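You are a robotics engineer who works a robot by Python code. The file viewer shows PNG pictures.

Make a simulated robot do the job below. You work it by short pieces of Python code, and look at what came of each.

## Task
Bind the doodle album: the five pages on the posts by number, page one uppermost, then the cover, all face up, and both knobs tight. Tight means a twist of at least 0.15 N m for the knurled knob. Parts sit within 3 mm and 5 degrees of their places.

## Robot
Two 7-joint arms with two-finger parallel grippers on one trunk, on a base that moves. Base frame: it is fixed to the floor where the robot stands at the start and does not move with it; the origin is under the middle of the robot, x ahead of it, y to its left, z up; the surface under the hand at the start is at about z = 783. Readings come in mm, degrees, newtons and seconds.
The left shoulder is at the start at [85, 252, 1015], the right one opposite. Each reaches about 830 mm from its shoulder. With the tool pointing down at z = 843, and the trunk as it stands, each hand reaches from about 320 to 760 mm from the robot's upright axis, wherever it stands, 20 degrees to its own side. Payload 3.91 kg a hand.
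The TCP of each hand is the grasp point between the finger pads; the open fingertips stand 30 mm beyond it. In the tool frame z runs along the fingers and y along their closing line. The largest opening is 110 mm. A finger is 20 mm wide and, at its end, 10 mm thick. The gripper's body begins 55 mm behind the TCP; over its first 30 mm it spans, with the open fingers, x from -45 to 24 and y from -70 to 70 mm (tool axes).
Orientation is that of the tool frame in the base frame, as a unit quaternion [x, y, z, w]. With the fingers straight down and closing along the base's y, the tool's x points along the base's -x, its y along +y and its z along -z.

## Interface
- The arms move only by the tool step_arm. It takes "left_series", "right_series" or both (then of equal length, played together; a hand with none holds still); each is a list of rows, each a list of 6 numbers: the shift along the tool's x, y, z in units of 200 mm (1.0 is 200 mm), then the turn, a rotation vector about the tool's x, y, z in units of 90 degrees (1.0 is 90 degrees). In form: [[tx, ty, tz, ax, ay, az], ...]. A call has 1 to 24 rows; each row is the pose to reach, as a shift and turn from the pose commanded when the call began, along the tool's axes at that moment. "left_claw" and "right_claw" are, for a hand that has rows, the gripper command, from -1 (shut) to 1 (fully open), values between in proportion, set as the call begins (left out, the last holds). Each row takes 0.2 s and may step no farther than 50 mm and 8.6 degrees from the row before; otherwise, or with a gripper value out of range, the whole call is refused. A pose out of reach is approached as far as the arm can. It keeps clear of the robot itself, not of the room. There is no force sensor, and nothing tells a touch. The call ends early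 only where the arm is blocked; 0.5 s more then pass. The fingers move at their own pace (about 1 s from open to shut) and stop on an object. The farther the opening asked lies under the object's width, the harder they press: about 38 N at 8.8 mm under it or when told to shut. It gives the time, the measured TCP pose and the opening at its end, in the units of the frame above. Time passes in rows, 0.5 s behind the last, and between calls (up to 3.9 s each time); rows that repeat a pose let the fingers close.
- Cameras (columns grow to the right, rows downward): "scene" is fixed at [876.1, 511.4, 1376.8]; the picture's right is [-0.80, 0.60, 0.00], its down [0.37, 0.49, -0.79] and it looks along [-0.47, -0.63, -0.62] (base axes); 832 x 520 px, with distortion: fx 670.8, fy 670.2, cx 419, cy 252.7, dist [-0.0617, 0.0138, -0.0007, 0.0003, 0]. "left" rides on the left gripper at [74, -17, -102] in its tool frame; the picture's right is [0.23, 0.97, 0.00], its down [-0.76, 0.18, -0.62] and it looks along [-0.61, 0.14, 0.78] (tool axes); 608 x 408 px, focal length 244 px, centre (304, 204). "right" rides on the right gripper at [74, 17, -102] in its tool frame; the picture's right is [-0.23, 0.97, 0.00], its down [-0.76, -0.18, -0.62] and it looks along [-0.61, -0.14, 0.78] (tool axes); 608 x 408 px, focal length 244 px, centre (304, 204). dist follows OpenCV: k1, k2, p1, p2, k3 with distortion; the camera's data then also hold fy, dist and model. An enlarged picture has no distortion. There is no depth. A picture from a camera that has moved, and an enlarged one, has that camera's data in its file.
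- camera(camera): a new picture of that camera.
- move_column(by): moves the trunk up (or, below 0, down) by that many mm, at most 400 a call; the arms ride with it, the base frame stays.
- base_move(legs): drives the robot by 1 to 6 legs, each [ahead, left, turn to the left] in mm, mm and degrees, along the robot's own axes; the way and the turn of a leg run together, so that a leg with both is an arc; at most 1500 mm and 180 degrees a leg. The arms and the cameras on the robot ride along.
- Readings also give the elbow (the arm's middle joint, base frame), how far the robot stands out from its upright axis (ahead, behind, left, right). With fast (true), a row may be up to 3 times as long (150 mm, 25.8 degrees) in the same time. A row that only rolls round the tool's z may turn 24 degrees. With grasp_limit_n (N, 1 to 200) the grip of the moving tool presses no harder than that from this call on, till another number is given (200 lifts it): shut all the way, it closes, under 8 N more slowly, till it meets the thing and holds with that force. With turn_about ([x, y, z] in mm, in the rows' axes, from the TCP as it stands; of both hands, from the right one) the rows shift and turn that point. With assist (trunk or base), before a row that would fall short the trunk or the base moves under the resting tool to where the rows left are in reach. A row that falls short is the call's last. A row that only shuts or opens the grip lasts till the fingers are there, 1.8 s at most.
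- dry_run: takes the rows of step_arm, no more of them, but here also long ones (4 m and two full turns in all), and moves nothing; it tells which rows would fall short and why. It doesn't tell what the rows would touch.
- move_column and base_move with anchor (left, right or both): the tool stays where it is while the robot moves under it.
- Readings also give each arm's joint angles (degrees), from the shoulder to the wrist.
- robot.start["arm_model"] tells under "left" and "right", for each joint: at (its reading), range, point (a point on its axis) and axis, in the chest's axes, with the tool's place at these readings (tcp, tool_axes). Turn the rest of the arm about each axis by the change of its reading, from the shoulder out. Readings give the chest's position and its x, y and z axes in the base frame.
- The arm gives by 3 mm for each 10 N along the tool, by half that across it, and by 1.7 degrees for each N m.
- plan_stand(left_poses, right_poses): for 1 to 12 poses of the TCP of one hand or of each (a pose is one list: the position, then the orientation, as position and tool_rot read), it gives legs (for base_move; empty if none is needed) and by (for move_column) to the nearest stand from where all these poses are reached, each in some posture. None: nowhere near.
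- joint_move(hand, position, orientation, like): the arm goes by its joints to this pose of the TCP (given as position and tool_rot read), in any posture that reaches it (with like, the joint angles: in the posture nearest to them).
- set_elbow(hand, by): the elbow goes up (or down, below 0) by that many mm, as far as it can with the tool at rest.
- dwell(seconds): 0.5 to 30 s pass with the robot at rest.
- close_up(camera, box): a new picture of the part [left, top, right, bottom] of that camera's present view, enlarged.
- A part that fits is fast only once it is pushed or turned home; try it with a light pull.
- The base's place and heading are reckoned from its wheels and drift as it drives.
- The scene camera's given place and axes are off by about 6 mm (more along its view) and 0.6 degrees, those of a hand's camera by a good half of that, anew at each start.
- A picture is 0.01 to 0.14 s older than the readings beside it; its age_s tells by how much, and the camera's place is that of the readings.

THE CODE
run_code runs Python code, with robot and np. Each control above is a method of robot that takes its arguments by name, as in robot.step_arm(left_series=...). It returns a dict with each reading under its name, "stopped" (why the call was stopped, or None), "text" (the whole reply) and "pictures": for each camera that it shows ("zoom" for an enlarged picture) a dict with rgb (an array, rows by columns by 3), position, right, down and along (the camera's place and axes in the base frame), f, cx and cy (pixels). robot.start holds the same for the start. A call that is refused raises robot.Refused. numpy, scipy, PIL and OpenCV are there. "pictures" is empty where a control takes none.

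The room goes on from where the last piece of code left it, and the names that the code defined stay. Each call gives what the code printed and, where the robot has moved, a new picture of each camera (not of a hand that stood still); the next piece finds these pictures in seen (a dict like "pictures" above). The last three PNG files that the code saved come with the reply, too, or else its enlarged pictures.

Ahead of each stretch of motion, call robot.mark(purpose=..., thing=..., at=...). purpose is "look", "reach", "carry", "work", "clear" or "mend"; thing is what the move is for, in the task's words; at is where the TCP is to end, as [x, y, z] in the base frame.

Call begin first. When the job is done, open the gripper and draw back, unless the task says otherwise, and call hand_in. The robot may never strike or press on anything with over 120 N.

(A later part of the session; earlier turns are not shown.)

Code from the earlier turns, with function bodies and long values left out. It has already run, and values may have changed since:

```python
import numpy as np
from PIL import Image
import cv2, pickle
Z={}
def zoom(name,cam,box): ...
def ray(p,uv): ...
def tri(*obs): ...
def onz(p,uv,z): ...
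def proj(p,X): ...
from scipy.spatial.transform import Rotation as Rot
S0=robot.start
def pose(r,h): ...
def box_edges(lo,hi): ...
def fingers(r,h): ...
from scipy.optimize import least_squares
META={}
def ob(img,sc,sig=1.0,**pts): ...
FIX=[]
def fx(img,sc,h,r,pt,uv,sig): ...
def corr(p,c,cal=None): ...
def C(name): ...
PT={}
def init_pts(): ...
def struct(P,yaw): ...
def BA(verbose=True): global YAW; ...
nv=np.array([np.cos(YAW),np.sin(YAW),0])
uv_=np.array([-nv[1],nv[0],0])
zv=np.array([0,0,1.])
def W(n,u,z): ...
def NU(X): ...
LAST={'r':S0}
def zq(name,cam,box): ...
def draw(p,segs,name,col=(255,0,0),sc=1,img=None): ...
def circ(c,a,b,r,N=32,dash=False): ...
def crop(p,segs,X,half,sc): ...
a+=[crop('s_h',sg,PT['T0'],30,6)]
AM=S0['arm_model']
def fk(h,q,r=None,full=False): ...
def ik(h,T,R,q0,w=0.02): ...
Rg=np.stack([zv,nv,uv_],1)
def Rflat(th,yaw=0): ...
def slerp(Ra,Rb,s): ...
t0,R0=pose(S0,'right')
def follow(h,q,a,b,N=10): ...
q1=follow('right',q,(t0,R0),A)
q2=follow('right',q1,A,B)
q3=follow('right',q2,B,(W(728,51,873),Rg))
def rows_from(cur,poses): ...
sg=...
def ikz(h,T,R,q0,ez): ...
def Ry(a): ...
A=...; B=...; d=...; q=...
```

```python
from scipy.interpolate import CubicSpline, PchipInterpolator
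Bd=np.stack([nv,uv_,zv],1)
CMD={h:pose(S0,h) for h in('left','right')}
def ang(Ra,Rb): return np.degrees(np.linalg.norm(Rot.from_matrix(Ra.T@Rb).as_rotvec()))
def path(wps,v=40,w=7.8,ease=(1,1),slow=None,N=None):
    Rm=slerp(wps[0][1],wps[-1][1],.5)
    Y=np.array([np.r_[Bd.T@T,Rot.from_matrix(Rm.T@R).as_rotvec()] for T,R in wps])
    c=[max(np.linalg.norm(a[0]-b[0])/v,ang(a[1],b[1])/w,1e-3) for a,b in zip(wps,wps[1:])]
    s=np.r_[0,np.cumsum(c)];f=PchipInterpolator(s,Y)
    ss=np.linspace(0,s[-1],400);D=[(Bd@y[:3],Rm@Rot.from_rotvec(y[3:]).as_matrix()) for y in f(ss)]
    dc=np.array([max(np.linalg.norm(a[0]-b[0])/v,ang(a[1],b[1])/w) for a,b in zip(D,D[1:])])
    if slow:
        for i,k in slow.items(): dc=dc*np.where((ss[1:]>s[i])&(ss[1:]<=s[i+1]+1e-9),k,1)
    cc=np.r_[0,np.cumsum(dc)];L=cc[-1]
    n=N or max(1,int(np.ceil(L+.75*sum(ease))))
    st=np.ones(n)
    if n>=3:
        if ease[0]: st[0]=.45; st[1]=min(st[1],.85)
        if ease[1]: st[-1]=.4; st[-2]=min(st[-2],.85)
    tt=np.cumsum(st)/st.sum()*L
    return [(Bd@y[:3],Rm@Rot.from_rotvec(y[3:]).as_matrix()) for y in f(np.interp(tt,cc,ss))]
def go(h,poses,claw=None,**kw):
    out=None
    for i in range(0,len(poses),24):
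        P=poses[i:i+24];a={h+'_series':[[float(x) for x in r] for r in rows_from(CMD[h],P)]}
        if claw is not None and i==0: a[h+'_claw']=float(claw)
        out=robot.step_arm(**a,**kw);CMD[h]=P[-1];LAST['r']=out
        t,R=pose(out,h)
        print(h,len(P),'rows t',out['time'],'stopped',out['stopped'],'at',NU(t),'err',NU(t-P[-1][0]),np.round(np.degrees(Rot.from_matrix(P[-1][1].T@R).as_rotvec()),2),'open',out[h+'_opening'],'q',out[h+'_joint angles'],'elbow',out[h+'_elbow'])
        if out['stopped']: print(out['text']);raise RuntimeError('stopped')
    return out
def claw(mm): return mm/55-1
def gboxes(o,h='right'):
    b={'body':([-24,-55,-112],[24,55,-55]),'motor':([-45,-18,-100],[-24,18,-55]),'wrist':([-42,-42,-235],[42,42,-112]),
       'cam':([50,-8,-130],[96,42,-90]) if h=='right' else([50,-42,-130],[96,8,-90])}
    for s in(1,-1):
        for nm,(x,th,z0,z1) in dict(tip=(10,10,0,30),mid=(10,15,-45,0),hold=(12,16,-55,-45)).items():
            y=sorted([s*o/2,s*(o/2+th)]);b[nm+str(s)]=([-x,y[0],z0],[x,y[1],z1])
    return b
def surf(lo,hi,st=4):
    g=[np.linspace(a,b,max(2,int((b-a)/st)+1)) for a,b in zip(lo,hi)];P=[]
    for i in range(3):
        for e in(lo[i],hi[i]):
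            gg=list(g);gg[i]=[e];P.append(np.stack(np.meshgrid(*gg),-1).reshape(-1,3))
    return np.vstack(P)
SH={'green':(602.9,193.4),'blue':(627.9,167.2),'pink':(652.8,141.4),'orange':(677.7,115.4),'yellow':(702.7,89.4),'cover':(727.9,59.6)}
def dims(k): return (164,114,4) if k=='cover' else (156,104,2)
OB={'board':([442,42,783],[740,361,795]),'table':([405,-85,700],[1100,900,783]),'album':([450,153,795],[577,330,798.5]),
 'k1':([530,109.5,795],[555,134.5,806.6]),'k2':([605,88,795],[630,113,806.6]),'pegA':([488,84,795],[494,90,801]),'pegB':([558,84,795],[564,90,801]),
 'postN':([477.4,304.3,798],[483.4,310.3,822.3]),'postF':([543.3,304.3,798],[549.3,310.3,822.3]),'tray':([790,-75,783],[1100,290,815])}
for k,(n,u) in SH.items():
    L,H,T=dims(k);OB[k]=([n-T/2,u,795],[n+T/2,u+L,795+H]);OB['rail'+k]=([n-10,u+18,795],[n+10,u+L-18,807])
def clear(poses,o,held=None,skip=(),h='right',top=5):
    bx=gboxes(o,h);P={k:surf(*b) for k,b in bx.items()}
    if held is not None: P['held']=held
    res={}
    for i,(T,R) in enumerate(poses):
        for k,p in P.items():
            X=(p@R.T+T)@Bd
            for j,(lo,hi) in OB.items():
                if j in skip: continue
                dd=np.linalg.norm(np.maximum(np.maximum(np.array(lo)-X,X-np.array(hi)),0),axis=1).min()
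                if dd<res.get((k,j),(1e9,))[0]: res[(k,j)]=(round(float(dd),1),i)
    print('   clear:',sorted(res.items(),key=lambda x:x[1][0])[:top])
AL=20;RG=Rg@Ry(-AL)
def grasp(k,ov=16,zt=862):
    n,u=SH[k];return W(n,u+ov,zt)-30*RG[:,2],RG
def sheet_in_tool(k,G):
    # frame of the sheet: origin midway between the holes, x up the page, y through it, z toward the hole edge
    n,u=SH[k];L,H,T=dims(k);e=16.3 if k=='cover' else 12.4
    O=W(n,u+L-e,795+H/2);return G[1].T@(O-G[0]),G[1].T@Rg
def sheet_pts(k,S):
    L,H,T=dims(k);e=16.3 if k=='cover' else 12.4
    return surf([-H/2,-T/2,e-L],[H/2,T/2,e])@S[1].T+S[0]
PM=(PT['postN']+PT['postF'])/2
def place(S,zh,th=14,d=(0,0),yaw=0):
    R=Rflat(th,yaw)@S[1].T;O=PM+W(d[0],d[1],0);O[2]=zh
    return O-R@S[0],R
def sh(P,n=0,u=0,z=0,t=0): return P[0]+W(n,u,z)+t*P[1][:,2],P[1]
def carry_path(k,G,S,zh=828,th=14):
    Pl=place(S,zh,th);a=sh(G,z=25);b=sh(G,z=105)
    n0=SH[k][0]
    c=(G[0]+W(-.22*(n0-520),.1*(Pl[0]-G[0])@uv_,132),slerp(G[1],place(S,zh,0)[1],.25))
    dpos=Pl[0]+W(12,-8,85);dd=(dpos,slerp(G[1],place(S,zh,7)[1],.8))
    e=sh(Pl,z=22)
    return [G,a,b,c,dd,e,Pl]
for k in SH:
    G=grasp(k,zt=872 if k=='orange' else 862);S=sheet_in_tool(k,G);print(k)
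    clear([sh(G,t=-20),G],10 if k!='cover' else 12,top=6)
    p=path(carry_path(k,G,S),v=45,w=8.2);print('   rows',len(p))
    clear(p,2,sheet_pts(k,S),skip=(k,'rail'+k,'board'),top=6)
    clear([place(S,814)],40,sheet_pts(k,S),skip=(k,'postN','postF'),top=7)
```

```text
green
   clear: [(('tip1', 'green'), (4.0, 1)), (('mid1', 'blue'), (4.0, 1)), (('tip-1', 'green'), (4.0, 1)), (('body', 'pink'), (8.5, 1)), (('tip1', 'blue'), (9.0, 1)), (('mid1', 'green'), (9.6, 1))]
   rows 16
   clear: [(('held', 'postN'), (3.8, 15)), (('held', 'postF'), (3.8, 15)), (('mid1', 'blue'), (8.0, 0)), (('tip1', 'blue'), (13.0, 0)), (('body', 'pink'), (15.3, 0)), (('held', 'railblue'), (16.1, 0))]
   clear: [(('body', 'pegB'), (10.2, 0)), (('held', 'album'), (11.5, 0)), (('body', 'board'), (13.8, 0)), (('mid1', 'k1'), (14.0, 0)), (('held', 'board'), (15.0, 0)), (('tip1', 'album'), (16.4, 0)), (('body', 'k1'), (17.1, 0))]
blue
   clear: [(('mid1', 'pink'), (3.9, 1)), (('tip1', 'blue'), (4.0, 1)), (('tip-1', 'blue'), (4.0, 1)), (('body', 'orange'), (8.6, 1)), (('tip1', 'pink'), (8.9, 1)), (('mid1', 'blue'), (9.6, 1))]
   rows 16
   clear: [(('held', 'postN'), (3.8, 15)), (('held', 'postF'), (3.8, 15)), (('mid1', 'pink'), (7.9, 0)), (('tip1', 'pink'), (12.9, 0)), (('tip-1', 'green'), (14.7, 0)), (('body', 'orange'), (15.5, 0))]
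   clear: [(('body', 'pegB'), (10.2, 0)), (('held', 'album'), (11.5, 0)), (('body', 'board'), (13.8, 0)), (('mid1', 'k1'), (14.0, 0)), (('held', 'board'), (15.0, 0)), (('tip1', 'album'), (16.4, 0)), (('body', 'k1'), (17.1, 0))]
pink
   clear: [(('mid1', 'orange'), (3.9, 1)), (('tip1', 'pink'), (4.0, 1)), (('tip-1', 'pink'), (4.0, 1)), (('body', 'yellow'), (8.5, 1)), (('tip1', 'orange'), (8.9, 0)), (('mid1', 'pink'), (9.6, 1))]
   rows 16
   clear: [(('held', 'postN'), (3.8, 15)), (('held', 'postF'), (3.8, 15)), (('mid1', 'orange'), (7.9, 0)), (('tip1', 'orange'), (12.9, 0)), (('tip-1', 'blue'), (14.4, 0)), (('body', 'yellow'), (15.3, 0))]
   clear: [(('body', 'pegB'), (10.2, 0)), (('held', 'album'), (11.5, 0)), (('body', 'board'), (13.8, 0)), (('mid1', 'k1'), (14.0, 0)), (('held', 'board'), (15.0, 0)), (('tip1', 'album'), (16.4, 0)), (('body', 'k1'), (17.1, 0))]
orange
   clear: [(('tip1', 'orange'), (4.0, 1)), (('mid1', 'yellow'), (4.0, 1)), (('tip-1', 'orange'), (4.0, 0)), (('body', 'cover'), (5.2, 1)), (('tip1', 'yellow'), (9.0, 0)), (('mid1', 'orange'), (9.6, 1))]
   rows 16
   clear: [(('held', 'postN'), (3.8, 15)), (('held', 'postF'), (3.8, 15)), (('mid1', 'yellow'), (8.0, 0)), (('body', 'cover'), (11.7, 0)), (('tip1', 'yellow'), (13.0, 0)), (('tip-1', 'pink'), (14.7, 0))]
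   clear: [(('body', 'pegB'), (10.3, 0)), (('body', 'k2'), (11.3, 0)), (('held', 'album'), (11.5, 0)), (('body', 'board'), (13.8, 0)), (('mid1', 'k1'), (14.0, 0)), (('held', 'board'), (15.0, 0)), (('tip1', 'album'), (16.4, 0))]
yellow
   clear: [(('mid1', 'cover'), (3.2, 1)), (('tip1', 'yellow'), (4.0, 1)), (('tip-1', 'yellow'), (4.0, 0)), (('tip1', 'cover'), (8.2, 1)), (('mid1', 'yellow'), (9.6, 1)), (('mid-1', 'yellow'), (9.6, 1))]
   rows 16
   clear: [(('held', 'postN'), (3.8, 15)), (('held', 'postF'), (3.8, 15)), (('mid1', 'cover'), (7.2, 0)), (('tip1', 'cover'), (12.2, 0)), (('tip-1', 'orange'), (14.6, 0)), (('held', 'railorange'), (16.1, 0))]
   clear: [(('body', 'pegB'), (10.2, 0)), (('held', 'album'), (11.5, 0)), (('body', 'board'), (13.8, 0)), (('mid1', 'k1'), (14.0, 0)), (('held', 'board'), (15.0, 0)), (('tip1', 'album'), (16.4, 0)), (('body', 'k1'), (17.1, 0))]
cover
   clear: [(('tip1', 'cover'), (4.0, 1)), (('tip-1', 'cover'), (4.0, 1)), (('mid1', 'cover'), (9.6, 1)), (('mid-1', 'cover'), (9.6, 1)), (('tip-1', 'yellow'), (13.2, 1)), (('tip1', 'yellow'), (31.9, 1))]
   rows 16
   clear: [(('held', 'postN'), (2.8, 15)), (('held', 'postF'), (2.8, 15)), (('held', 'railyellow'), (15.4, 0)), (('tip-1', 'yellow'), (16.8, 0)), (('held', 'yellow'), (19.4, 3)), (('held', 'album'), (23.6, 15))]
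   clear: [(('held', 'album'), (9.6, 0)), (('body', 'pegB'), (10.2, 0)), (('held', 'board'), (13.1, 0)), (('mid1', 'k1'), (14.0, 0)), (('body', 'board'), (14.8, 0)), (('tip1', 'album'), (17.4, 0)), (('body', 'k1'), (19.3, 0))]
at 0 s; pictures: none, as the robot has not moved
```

```python
def cam_at(h,P):
    p0=corr(S0['pictures'][h],h);t,R=pose(S0,h);q=dict(p0);M=P[1]@R.T
    q['position']=P[0]+M@(p0['position']-t)
    for k in('right','down','along'): q[k]=M@p0[k]
    return q
def visible(h,P,o,X,obs=None):
    c=cam_at(h,P)['position'];S=c+np.linspace(.0,.99,400)[:,None]*(X-c);hit=[]
    Lc=(S-P[0])@P[1]
    for k,(lo,hi) in gboxes(o,h).items():
        if k!='cam' and ((Lc>=lo)&(Lc<=hi)).all(1).any(): hit.append(k)
    Bq=S@Bd
    for k,(lo,hi) in OB.items():
        if ((Bq>=lo)&(Bq<=hi)).all(1).any(): hit.append(k)
    return hit
pre=(W(680,40,905),RG)
for s in(.4,.5,.6,.7,.8):
    P=(t0+(pre[0]-t0)*s+W(-10,0,10),slerp(R0,RG,s));c=cam_at('right',P)
    print(s,NU(P[0]),NU(c['position']))
    for k in('orange','yellow'):
        X=W(SH[k][0]-1.2,SH[k][1]+14,883);dv=c['position']-X
        print('   ',k,np.round(proj(c,X)),visible('right',P,10,X),round(float(-dv@nv/np.linalg.norm(dv)),2))
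LOOK=(t0+(pre[0]-t0)*.6+W(-10,0,10),slerp(R0,RG,.6))
for k in('orange','yellow','green','cover'):
    G=grasp(k);S=sheet_in_tool(k,G);cp=carry_path(k,G,S,th=13)
    G2=grasp('blue')
    d=robot.dry_run(right_series=rows_from((t0,R0),[LOOK,sh(G,t=-25)]+cp+[place(S,814,13),sh(place(S,814,13),t=-35),sh(G2,t=-30),G2]));print(k,d['text'])
```

```text
0.4 [619.31 -11.82 998.22] [ 587.11  -21.22 1120.86]
    orange [427. 138.] [] 0.3
    yellow [421. 172.] [] 0.39
0.5 [627.76  -3.19 984.35] [ 606.74  -19.39 1108.69]
    orange [414. 130.] [] 0.25
    yellow [416. 166.] [] 0.35
0.6 [636.21   5.45 970.48] [ 625.3   -19.25 1094.72]
    orange [399. 125.] [] 0.19
    yellow [409. 160.] [] 0.3
0.7 [644.66  14.09 956.61] [ 642.35  -20.44 1078.95]
    orange [381. 122.] [] 0.14
    yellow [400. 155.] [] 0.25
0.8 [653.1   22.73 942.74] [ 657.56  -22.55 1061.46]
    orange [362. 121.] [] 0.08
    yellow [388. 150.] [] 0.2
orange every row is in reach
yellow every row is in reach
green every row is in reach
cover every row is in reach
at 0 s; pictures: scene
```

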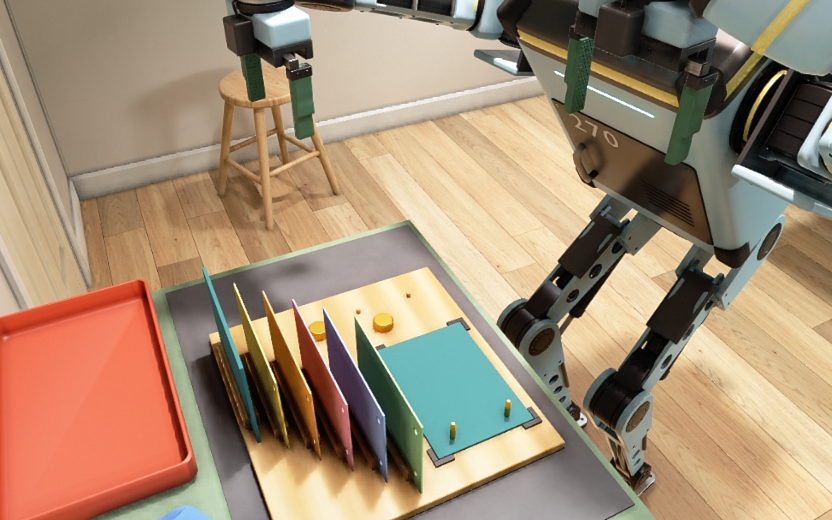

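```python
LOOK=(W(628,-8,965),slerp(R0,RG,.58))
p=path([CMD['right'],LOOK]);clear(p,110)
robot.mark(purpose='reach',thing='page five',at=[float(x) for x in LOOK[0]])
r=go('right',p,claw(10))
print(r['text'])
def zat(name,cam,X,half=None):
    h=cam
    if cam=='scene': c=corr(S0['pictures']['scene'],'scene');w,hh=(139,87) if half is None else (2*half,2*half*87/139);Wd,Ht=832,520
    else: c=cam_at(cam,pose(LAST['r'],cam));w,hh=(102,68) if half is None else (2*half,2*half*68/102);Wd,Ht=608,408
    u,v=proj(c,X);l=np.clip(u-w/2,0,Wd-w);t=np.clip(v-hh/2,0,Ht-hh)
    return zq(name,cam,[l,t,l+w,t+hh])
zat('r1','right',W(680,130,870),110);draw('r1',[],'o1',sc=2)
```

```text
clear: [(('tip1', 'cover'), (71.7, 10)), (('tip1', 'yellow'), (75.8, 10)), (('mid1', 'cover'), (85.3, 10)), (('tip1', 'orange'), (87.9, 10)), (('mid1', 'yellow'), (99.3, 10))]
right 11 rows t 2.6 stopped None at [629.89  -7.72 963.8 ] err [ 1.89  0.28 -1.2 ] [ 0.21  0.11 -0.21] open 10.4 q [126.4, 31.5, -76.1, 66.6, -54.3, 85.8, -89.0] elbow [382.7, -401.4, 1028.1]
time: 2.6
left_position: [391.3, 183.7, 1110.5]
left_tool_rot: [-0.001, 1.0, -0.001, 0.0]
left_opening: 109.9
left_joint angles: [153.4, 40.3, -71.6, 108.3, 125.4, -115.2, 79.9]
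left_elbow: [319.0, 446.1, 1153.9]
right_position: [616.9, -127.5, 963.8]
right_tool_rot: [0.412, 0.83, 0.289, -0.24]
right_opening: 10.4
right_joint angles: [126.4, 31.5, -76.1, 66.6, -54.3, 85.8, -89.0]
right_elbow: [382.7, -401.4, 1028.1]
right joints allow a turn about the tool's z of: [290.0, -90.0]
trunk travel left (down, up): [-275.0, 239.0]
robot x, y, heading: [1.9, -2.8, -0.0]
stands out: [703.0, 319.0, 518.0, 476.0]
chest position: [68.3, -0.5, 1026.6]
chest axes: [[0.8199, 0.0, -0.5726], [0.0, 1.0, 0.0001], [0.5726, 0.0, 0.8199]]
at 3 s; pictures: scene, right, o1.png
```

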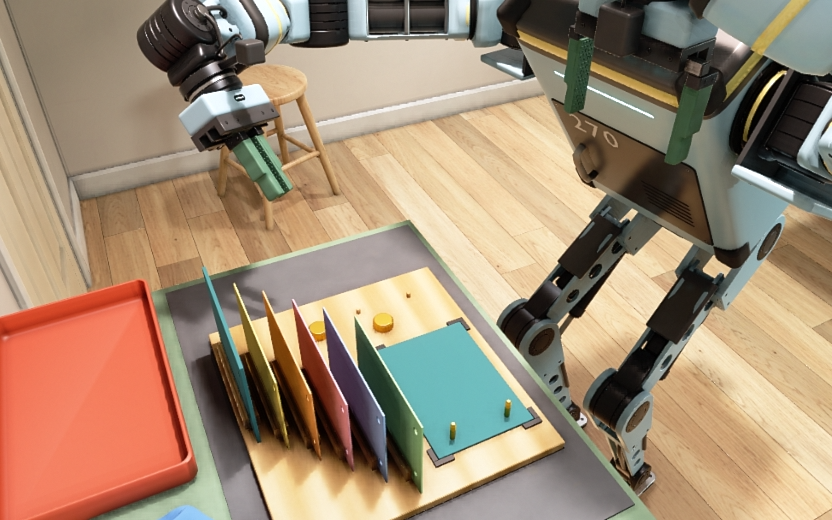

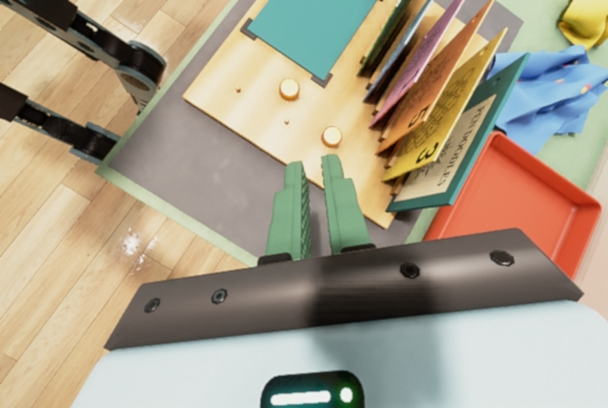

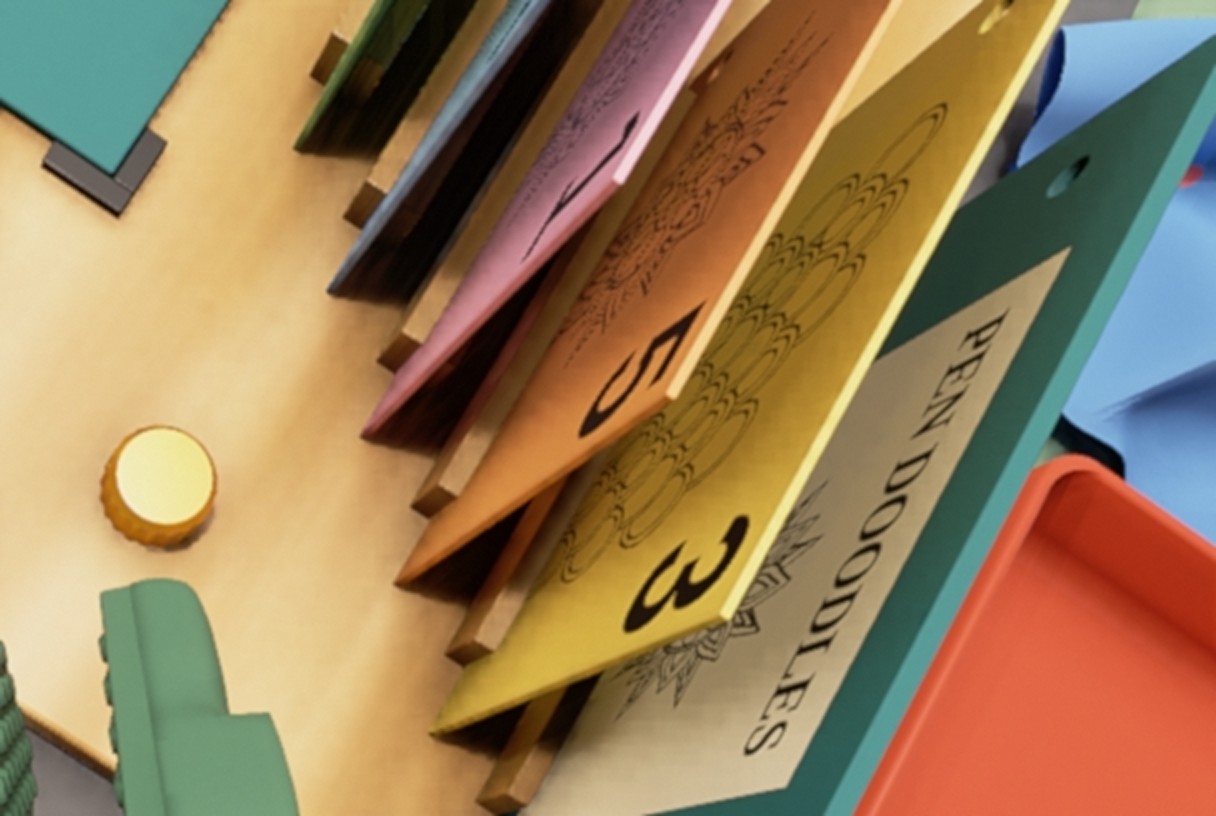

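```python
r1=r
ob('r1',2,1.0,t2=(619,181),t3=(671,397),t4=(725,617),b0=(297,150),b1=(330,292),b2=(363,435),b4=(432,734),aFM=(112,174),k2=(163,475))
print(np.round(proj(C('r1'),[PT[k] for k in('t2','t3','t4','b0','b1','b2','b4','aFM','k2')])*2))
def tool_segs(r,h,bx=None):
    t,R=pose(r,h);bx=bx or gboxes(r[h+'_opening'],h)
    return [(t+R@a,t+R@b) for k,v in bx.items() for a,b in box_edges(*v)]
zq('s1','scene',[120,0,340,210]);draw('s1',tool_segs(r,'right'),'o1',sc=2)
zat('s1f','scene',pose(r,'right')[0]);draw('s1f',fingers(r,'right'),'o2',sc=1.5)
zq('r1f','right',[255,140,375,220]);draw('r1f',fingers(r,'right'),'o3',sc=2)
```

```text
[[612. 186.]
 [663. 401.]
 [719. 619.]
 [296. 154.]
 [327. 297.]
 [360. 441.]
 [429. 736.]
 [112. 177.]
 [162. 478.]]
at 3 s; pictures: o1.png, o2.png, o3.png
```

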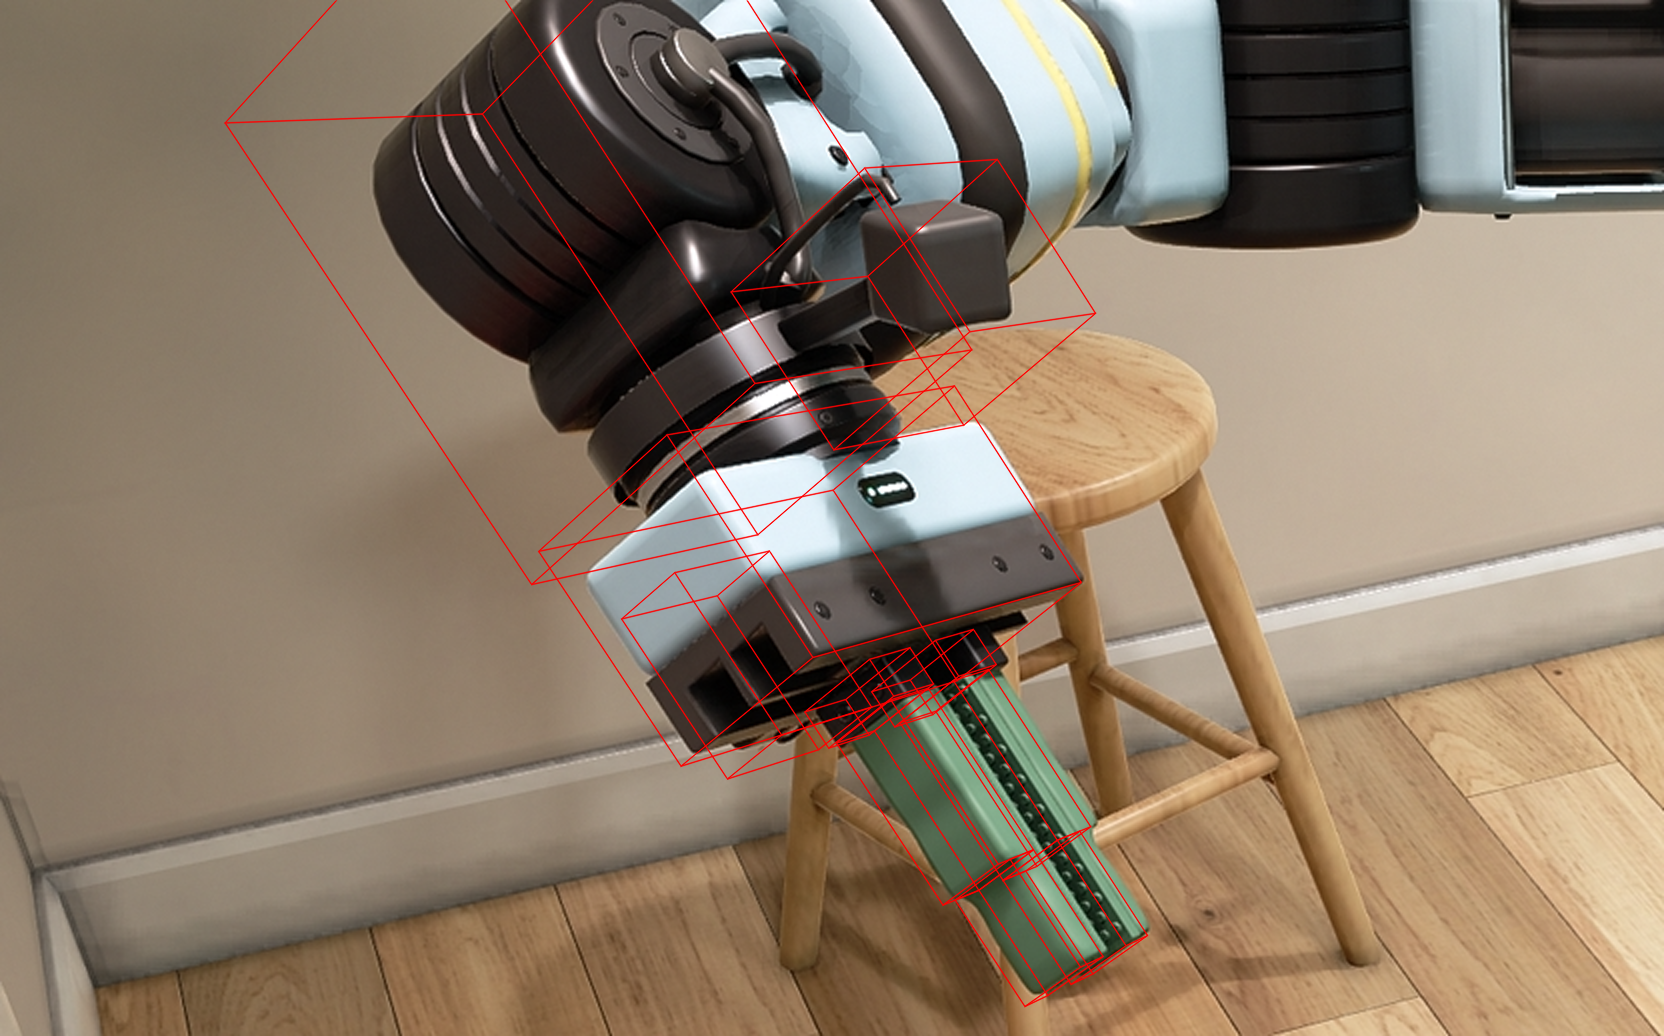

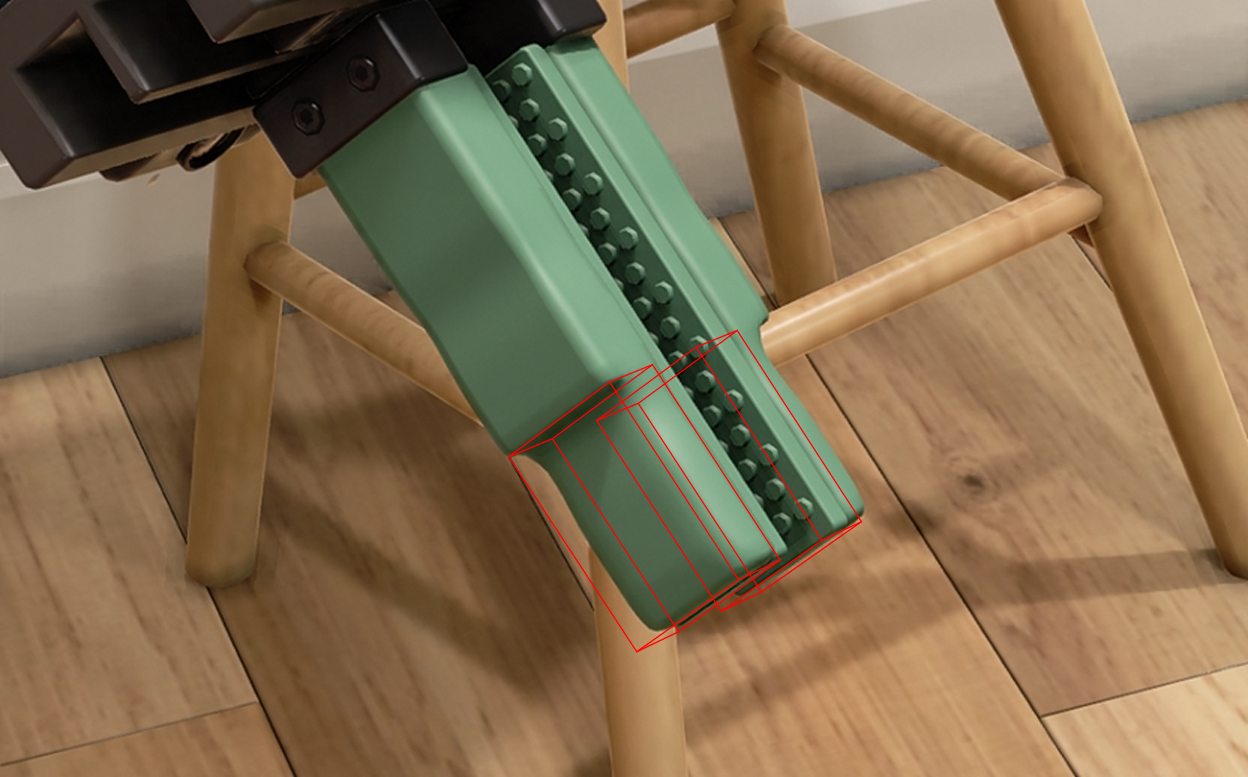

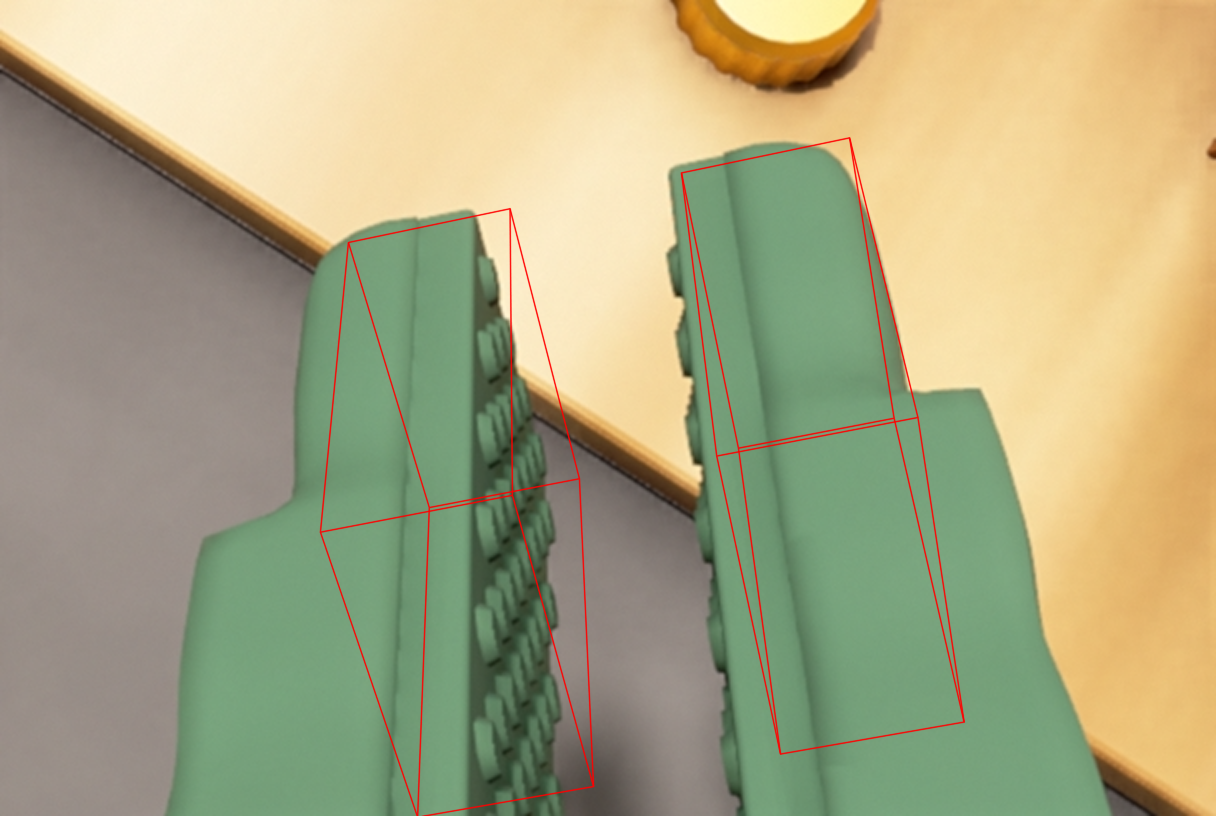

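```python
FIX.clear();e=55.8
fx('s_fr',1.5,'right',S0,(-10,-e,30),(376,424),5);fx('s_fr',1.5,'right',S0,(10,-e,30),(503,387),5);fx('s_fr',1.5,'right',S0,(-10,e,30),(763,733),6)
fx('s_fl',1.5,'left',S0,(-10,-e,30),(135,270),6);fx('s_fl',1.5,'left',S0,(10,-e,30),(254,222),6);fx('s_fl',1.5,'left',S0,(-10,e,30),(966,680),6)
for pt,uv in (((10,e,30),(934,226)),((-10,e,30),(931,337)),((10,-e,30),(213,376)),((-10,-e,30),(259,468))): fx('r_f',2,'right',S0,pt,uv,2)
for pt,uv in (((10,-e,30),(303,215)),((-10,-e,30),(301,322)),((10,e,30),(962,358)),((-10,e,30),(914,444))): fx('l_f',2,'left',S0,pt,uv,2)
fx('r1f',2,'right',r1,(10,6,30),(669,168),2.5);fx('r1f',2,'right',r1,(10,-6,30),(473,210),2.5)
fx('s1f',1.5,'right',r1,(10,6,30),(787,550),4);fx('s1f',1.5,'right',r1,(10,-6,30),(832,533),4)
BA()
```

```text
cost 33.014127748327056 yaw -10.921030944527987
scene [-2.62  2.05 -5.7  -0.28  0.42 -0.07]
left [-2.46  1.11  0.7  -0.09  0.11  0.  ]
right [-5.63 -3.42 -1.83  0.04 -0.19  0.14]
  big L0 matNM [-2.3  1.1]
  big r_f fix [-3.8 -1.6]
  big r1f fix [5.7 0.3]
  big r1f fix [5.1 0. ]
B0 [659.4 229.9 794.7] n,u 603.9 350.7 sd [0.6 0.6 0.7]
T0 [659.6 229.9 899.1] n,u 604.1 350.7 sd [0.6 0.6 0.4]
T1 [679.3 199.3 899.1] n,u 629.3 324.4 sd [0.6 0.6 0.4]
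T2 [698.8 169.1 899.1] n,u 654.1 298.5 sd [0.6 0.6 0.4]
T3 [718.4 138.8 899.1] n,u 679.1 272.4 sd [0.5 0.5 0.4]
T4 [738.  108.3 899.1] n,u 704.1 246.2 sd [0.5 0.5 0.4]
T5 [758.9  82.1 908.9] n,u 729.6 224.3 sd [0.5 0.7 0.6]
aFM [591.5  48.6 798.2] n,u 571.6 159.8 sd [0.3 0.4 0.5]
aFP [622.6 210.3 798.2] n,u 571.5 324.4 sd [0.5 0.5 0.5]
aNM [479.1  70.4 798.2] n,u 457.1 159.9 sd [0.4 0.5 0.5]
aNP [510.3 231.9 798.2] n,u 457.1 324.4 sd [0.5 0.5 0.5]
b0 [630.2  75.9 794.9] n,u 604.4 193.9 sd [0.4 0.5 0.6]
b1 [649.6  45.5 795. ] n,u 629.2 167.7 sd [0.4 0.4 0.6]
b2 [669.   15.5 795.1] n,u 654.0 142.0 sd [0.4 0.4 0.7]
b4 [708.5 -45.3 794.9] n,u 704.3 89.8 sd [0.5 0.4 0.7]
b5 [727.3 -79.4 794.9] n,u 729.1 59.9 sd [0.7 0.4 0.7]
bFP [630.2 215.4 797.6] n,u 577.9 330.9 sd [0.5 0.5 0.5]
bNM [471.4  65.3 797.6] n,u 450.5 153.4 sd [0.4 0.5 0.5]
bNP [505.  239.5 797.6] n,u 450.5 330.9 sd [0.6 0.6 0.5]
brdFM [736.2 -98.9 794.5] n,u 741.6 42.4 sd [0.6 0.5 0.6]
brdNM [443.1 -41.6 794.7] n,u 443.0 43.1 sd [0.6 0.8 0.7]
brdNP [503.6 271.3 794.7] n,u 443.1 361.8 sd [0.8 0.8 0.7]
hl0 [657.6 217.2 813.3] n,u 604.5 337.9 sd [0.7 0.7 1. ]
hu0 [657.5 217.2 879.2] n,u 604.4 337.9 sd [0.7 0.7 0.9]
k1 [556.9  17.3 806.4] n,u 543.5 122.5 sd [0.3 0.4 0.5]
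k2 [626.9 -18.1 806.4] n,u 619.0 101.0 sd [0.3 0.4 0.5]
matFM [ 749.3 -219.1  782.1] n,u 777.3 -73.1 sd [0.8 1.2 1.1]
matNM [ 396.5 -149.9  782.1] n,u 417.7 -72.1 sd [1.  1.5 1.1]
pegA [499.7  -7.9 800.9] n,u 492.1 86.9 sd [0.4 0.5 0.5]
pegB [568.5 -21.1 800.9] n,u 562.2 87.0 sd [0.3 0.4 0.5]
postF [595.9 198.8 822.1] n,u 547.4 308.1 sd [0.5 0.5 0.5]
postN [530.9 211.3 822.1] n,u 481.3 308.1 sd [0.5 0.5 0.5]
t0 [629.8  75.8 899. ] n,u 604.1 193.7 sd [0.4 0.4 0.4]
t1 [649.4  45.4 899.1] n,u 629.1 167.6 sd [0.4 0.4 0.4]
t2 [669.1  15.3 899.1] n,u 654.1 141.8 sd [0.3 0.3 0.4]
t3 [688.8 -15.1 899.1] n,u 679.2 115.7 sd [0.3 0.4 0.4]
t4 [708.5 -45.3 899.1] n,u 704.2 89.7 sd [0.3 0.3 0.4]
t5 [727.5 -79.5 908.9] n,u 729.4 59.7 sd [0.4 0.4 0.5]
at 3 s; pictures: none, as the robot has not moved
```

```python
def setframe():
    global nv,uv_,Bd,Rg,RG,PM
    nv=np.array([np.cos(YAW),np.sin(YAW),0]);uv_=np.array([-nv[1],nv[0],0]);Bd=np.stack([nv,uv_,zv],1)
    Rg=np.stack([zv,nv,uv_],1);RG=Rg@Ry(-AL);PM=(PT['postN']+PT['postF'])/2
    for i,k in enumerate(SH):
        SH[k]=tuple(NU(PT[f't{i}'])[:2])
        if k in OB:
            n,u=SH[k];L,H,T=dims(k);OB[k]=([n-T/2,u,795],[n+T/2,u+L,795+H]);OB['rail'+k]=([n-10,u+18,795],[n+10,u+L-18,807])
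    for k in('postN','postF'):
        n,u,z=NU(PT[k]);OB[k]=([n-3,u-3,798],[n+3,u+3,z])
setframe()
# take the measured pose as the reference of my commands
def sync(h): CMD[h]=pose(LAST['r'],h)
sync('right')
G=grasp('orange',zt=872)
p=path([CMD['right'],sh(G,t=-55,n=-4,z=3),sh(G,t=-25)],slow={1:1.6});clear(p,10)
robot.mark(purpose='reach',thing='page five',at=[float(x) for x in G[0]])
r=go('right',p)
def sheet_segs(k):
    lo,hi=OB[k];return [(W(*a),W(*b)) for a,b in box_edges(lo,hi)]
zq('r2','right',[240,70,400,230]);draw('r2',fingers(r,'right')+sheet_segs('orange')+sheet_segs('yellow'),'o1',sc=2)
zat('s2','scene',pose(r,'right')[0]+W(0,20,0));draw('s2',fingers(r,'right')+sheet_segs('orange'),'o2',sc=1.5)
```

```text
clear: [(('tip1', 'orange'), (5.7, 9)), (('tip-1', 'orange'), (5.7, 9)), (('mid1', 'yellow'), (7.6, 9)), (('tip1', 'yellow'), (9.0, 9)), (('mid1', 'cover'), (28.1, 9))]
right 10 rows t 5.0 stopped None at [678.55  79.9  890.7 ] err [-0.66 -0.09 -0.11] [-0.27  0.03  0.28] open 10.4 q [109.4, 28.2, -72.0, 67.3, -48.3, 48.4, -64.4] elbow [381.0, -386.1, 939.9]
at 5 s; pictures: scene, right, o1.png, o2.png
```

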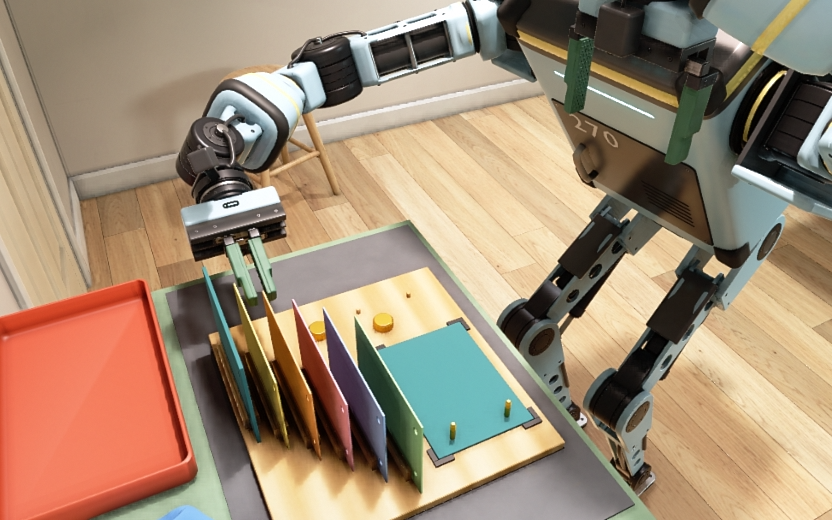

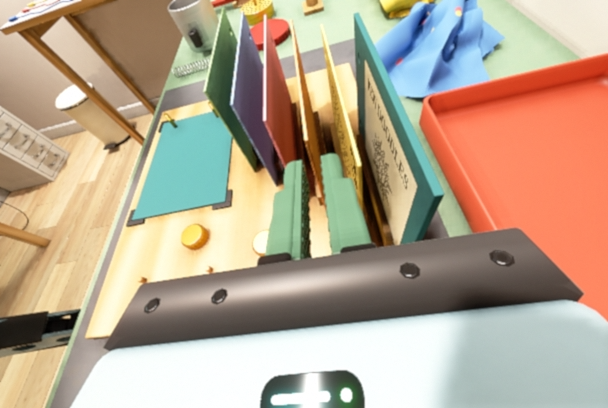

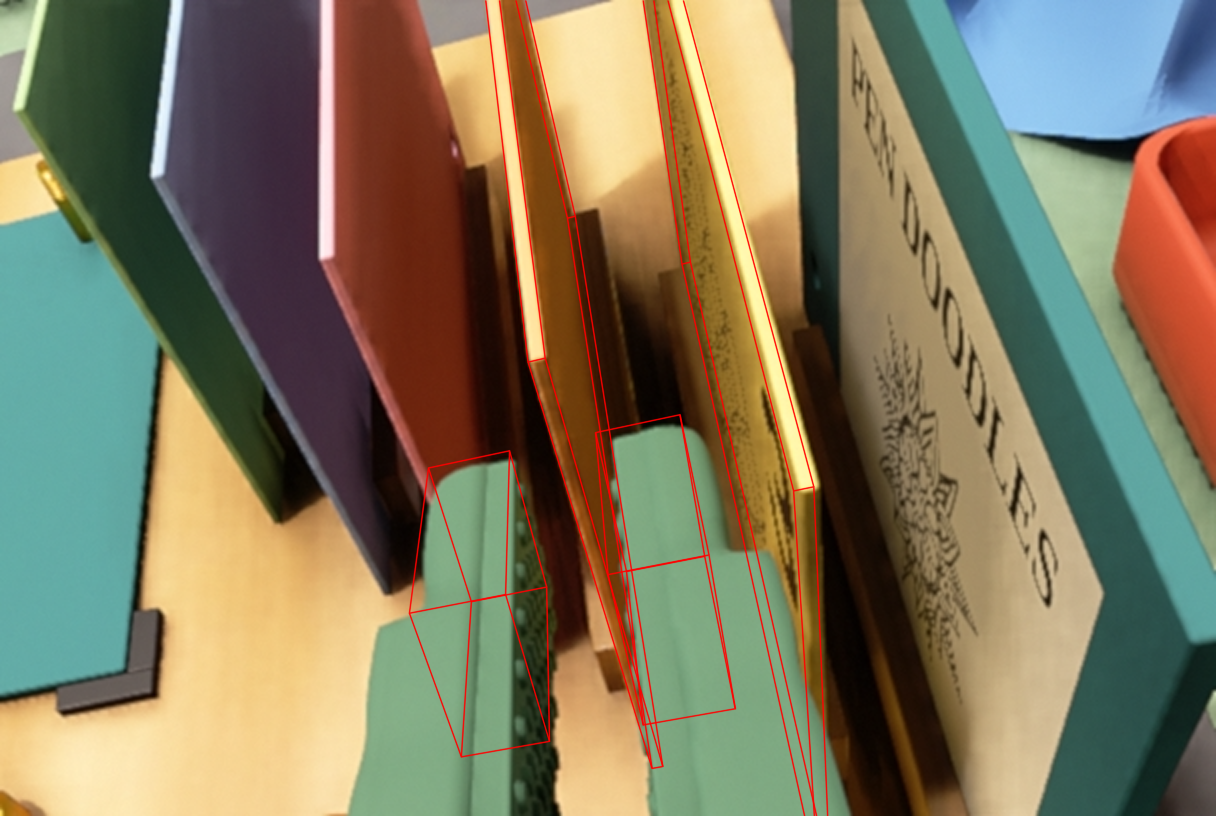

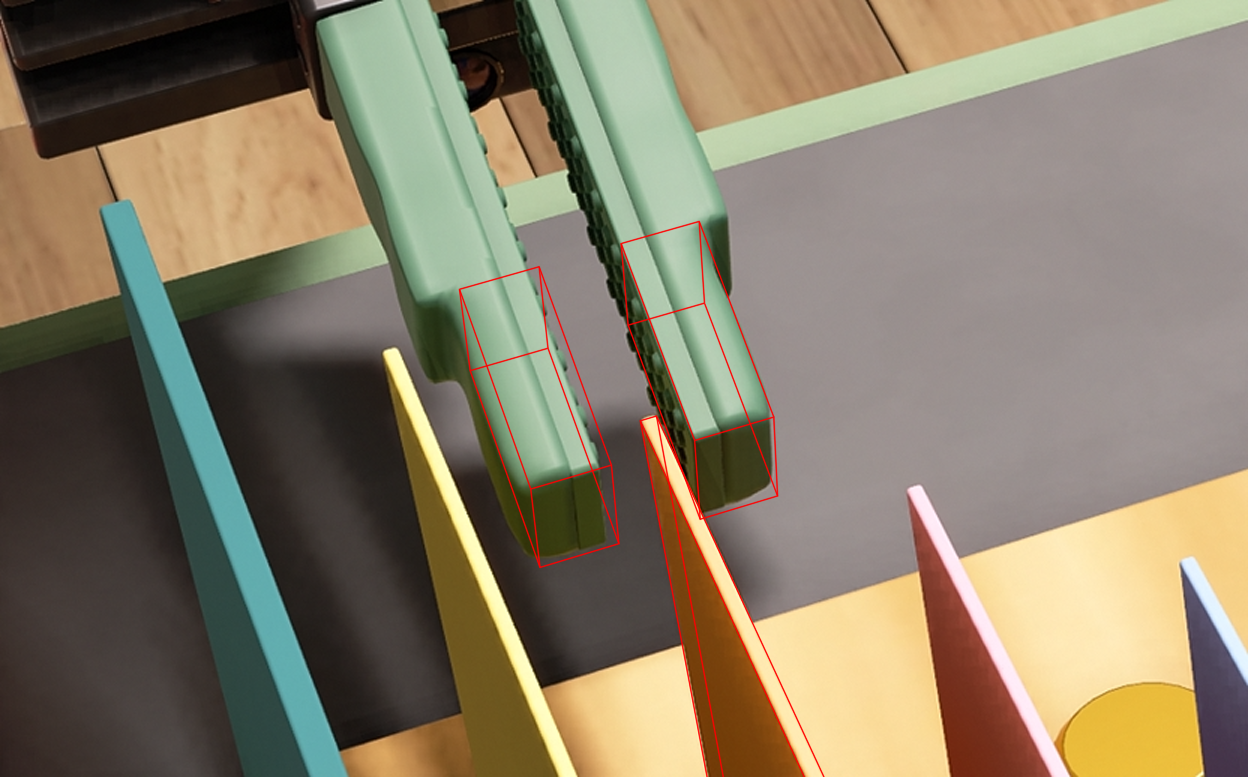

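```python
r2=r
r=go('right',path([CMD['right'],G],v=14,N=3))
r=go('right',[G],-1)
zq('r3','right',[240,70,400,230]);draw('r3',fingers(r,'right')+sheet_segs('orange'),'o1',sc=2)
zat('s3','scene',pose(r,'right')[0]+W(0,20,0));draw('s3',fingers(r,'right')+sheet_segs('orange'),'o2',sc=1.5)
```

```text
right 3 rows t 5.9 stopped None at [677.85 103.09 883.8 ] err [-1.36 -0.4   1.54] [-0.27  0.03  0.28] open 10.4 q [109.2, 24.8, -72.4, 64.8, -49.1, 47.2, -64.5] elbow [388.0, -364.6, 940.9]
right 1 rows t 6.5 stopped None at [678.12 102.73 883.8 ] err [-1.09 -0.76  1.54] [-0.16 -0.09  0.25] open 0.9 q [109.2, 24.8, -72.4, 64.8, -49.2, 47.2, -64.5] elbow [388.0, -364.6, 940.9]
at 7 s; pictures: scene, right, o1.png, o2.png
```

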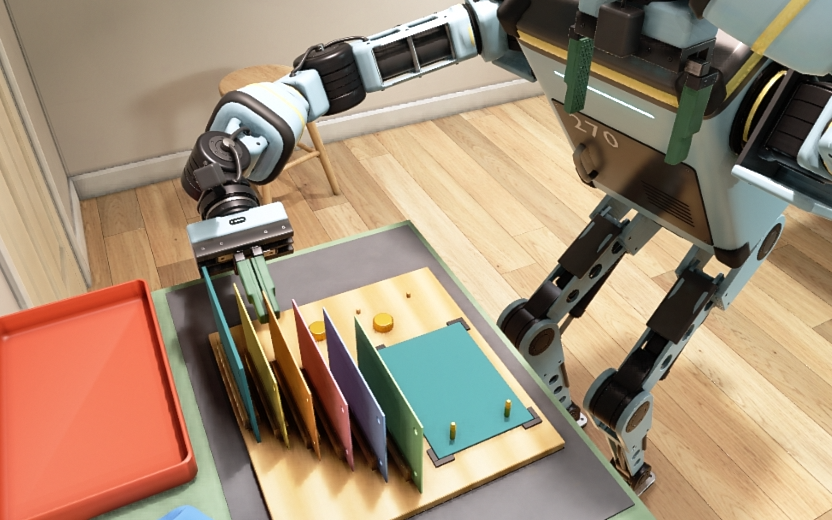

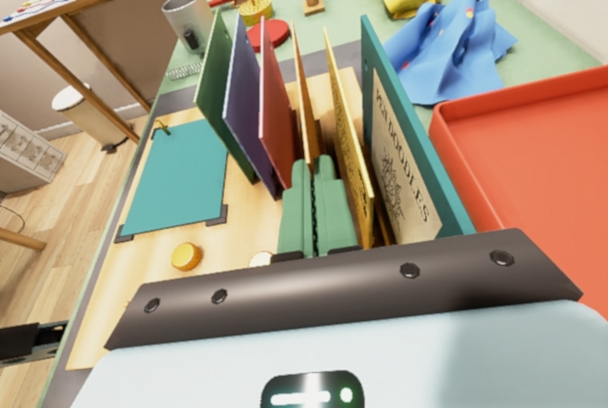

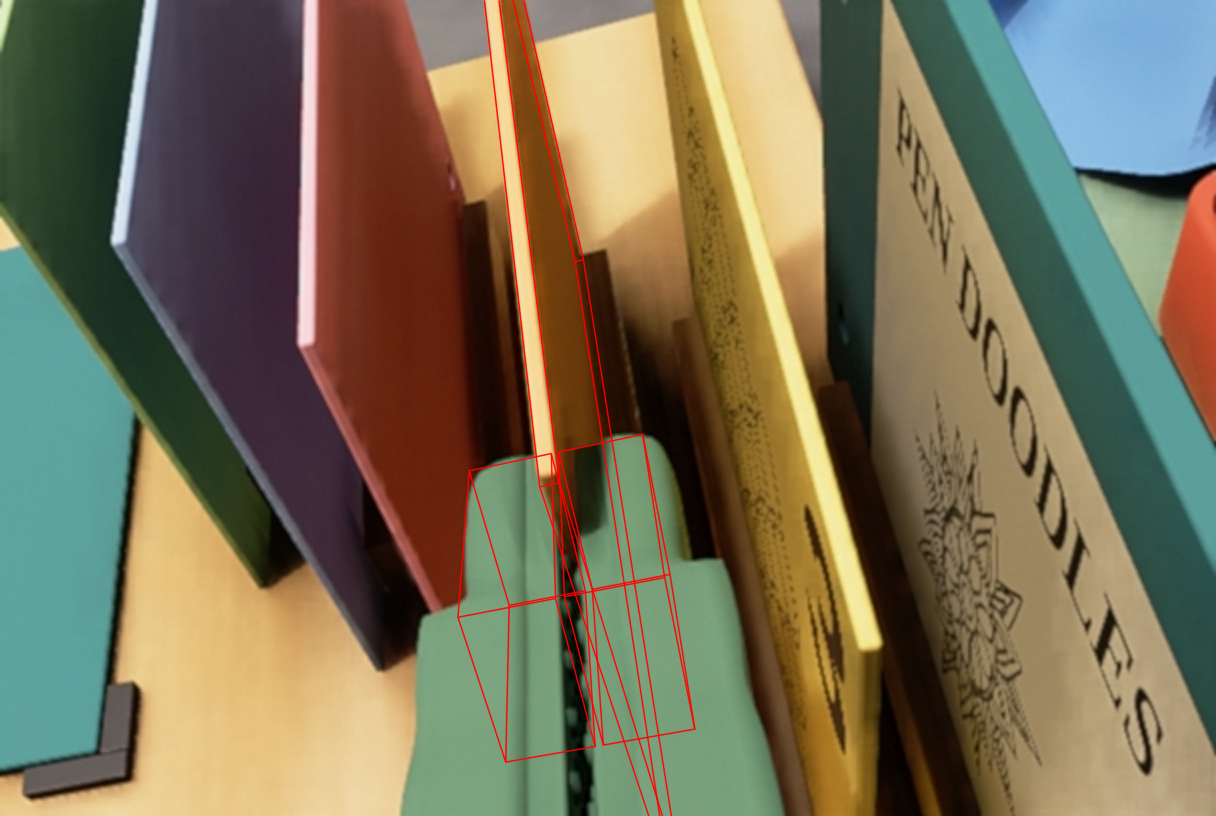

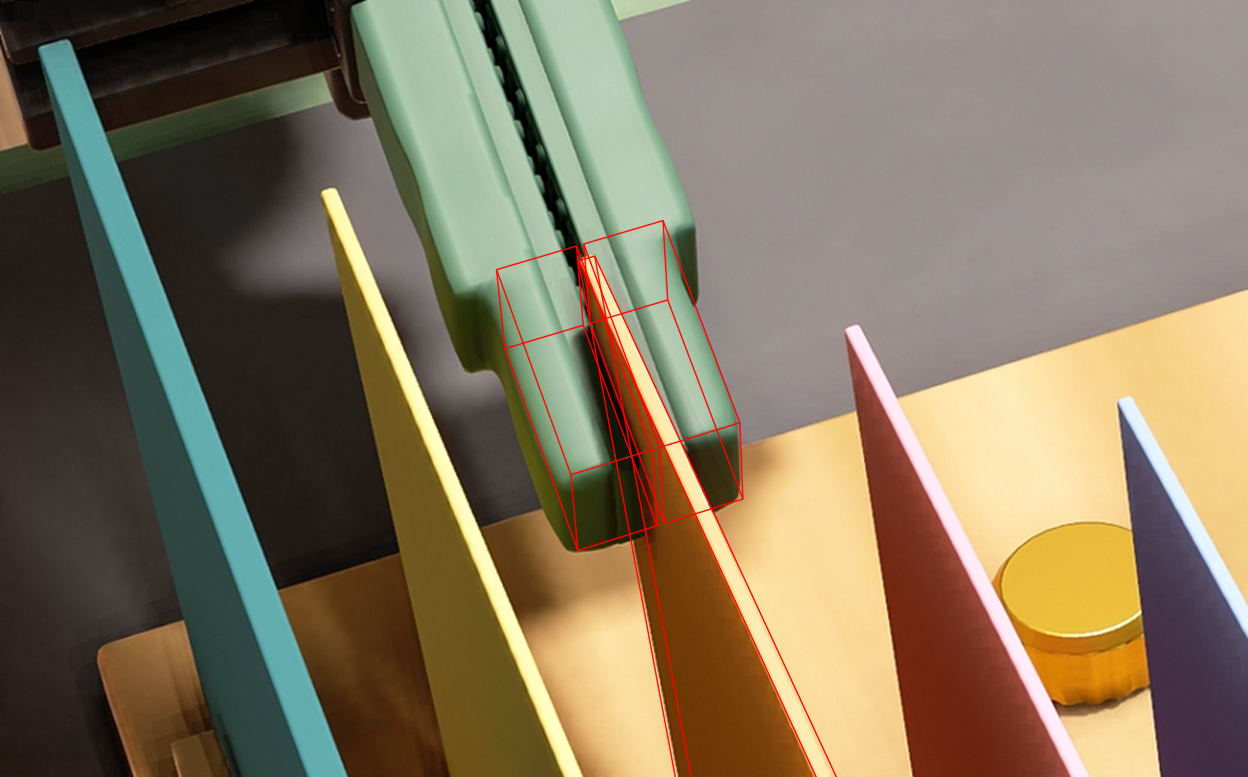

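```python
Gm=pose(r,'right');S=sheet_in_tool('orange',Gm);S[0][1]=0;S=(S[0],sheet_in_tool('orange',G)[1])
print(S[0])
TH=13
wp=carry_path('orange',G,S,zh=830,th=TH)
p=path(wp,v=42,w=7.8,slow={0:2,5:2});print(len(p))
clear(p,2,sheet_pts('orange',S),skip=('orange','railorange','board'))
print(robot.dry_run(right_series=rows_from(CMD['right'],p))['text'])
robot.mark(purpose='carry',thing='page five',at=[float(x) for x in wp[-1][0]])
r=go('right',p)
del OB['orange']
def hole_segs(r,S,k,side=-1):
    t,R=pose(r,'right');O=t+R@S[0];Q=R@S[1];L,H,T=dims(k);sg=[];e=16.3 if k=='cover' else 12.4
    for s in(-33,33): sg+=circ(O+Q@[s,side*T/2,0],Q[:,0],Q[:,2],4,dash=True)
    sg+=[(O+Q@a,O+Q@b) for a,b in box_edges([-H/2,-T/2,e-L],[H/2,T/2,e])]
    return sg
zat('s4','scene',PM+5*zv);draw('s4',hole_segs(r,S,'orange'),'o1',sc=1.5)
zat('l4','left',PM+5*zv);draw('l4',hole_segs(r,S,'orange'),'o2',sc=2)
zat('r4','right',PM);draw('r4',hole_segs(r,S,'orange',1),'o3',sc=2)
```

```text
[ 19.20582138   0.         159.66501501]
18
   clear: [(('held', 'postN'), (6.0, 17)), (('held', 'postF'), (6.0, 17)), (('body', 'cover'), (8.0, 0)), (('mid1', 'yellow'), (8.0, 0)), (('tip1', 'yellow'), (13.0, 0))]
every row is in reach
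right 18 rows t 10.5 stopped None at [552.15 154.4  867.  ] err [ 1.25 -1.11  1.77] [-0.22  0.04 -0.12] open 0.9 q [110.1, 23.8, -85.6, 75.8, -25.0, 47.5, 9.1] elbow [391.1, -358.4, 939.1]
at 11 s; pictures: scene, right, o1.png, o2.png, o3.png
```

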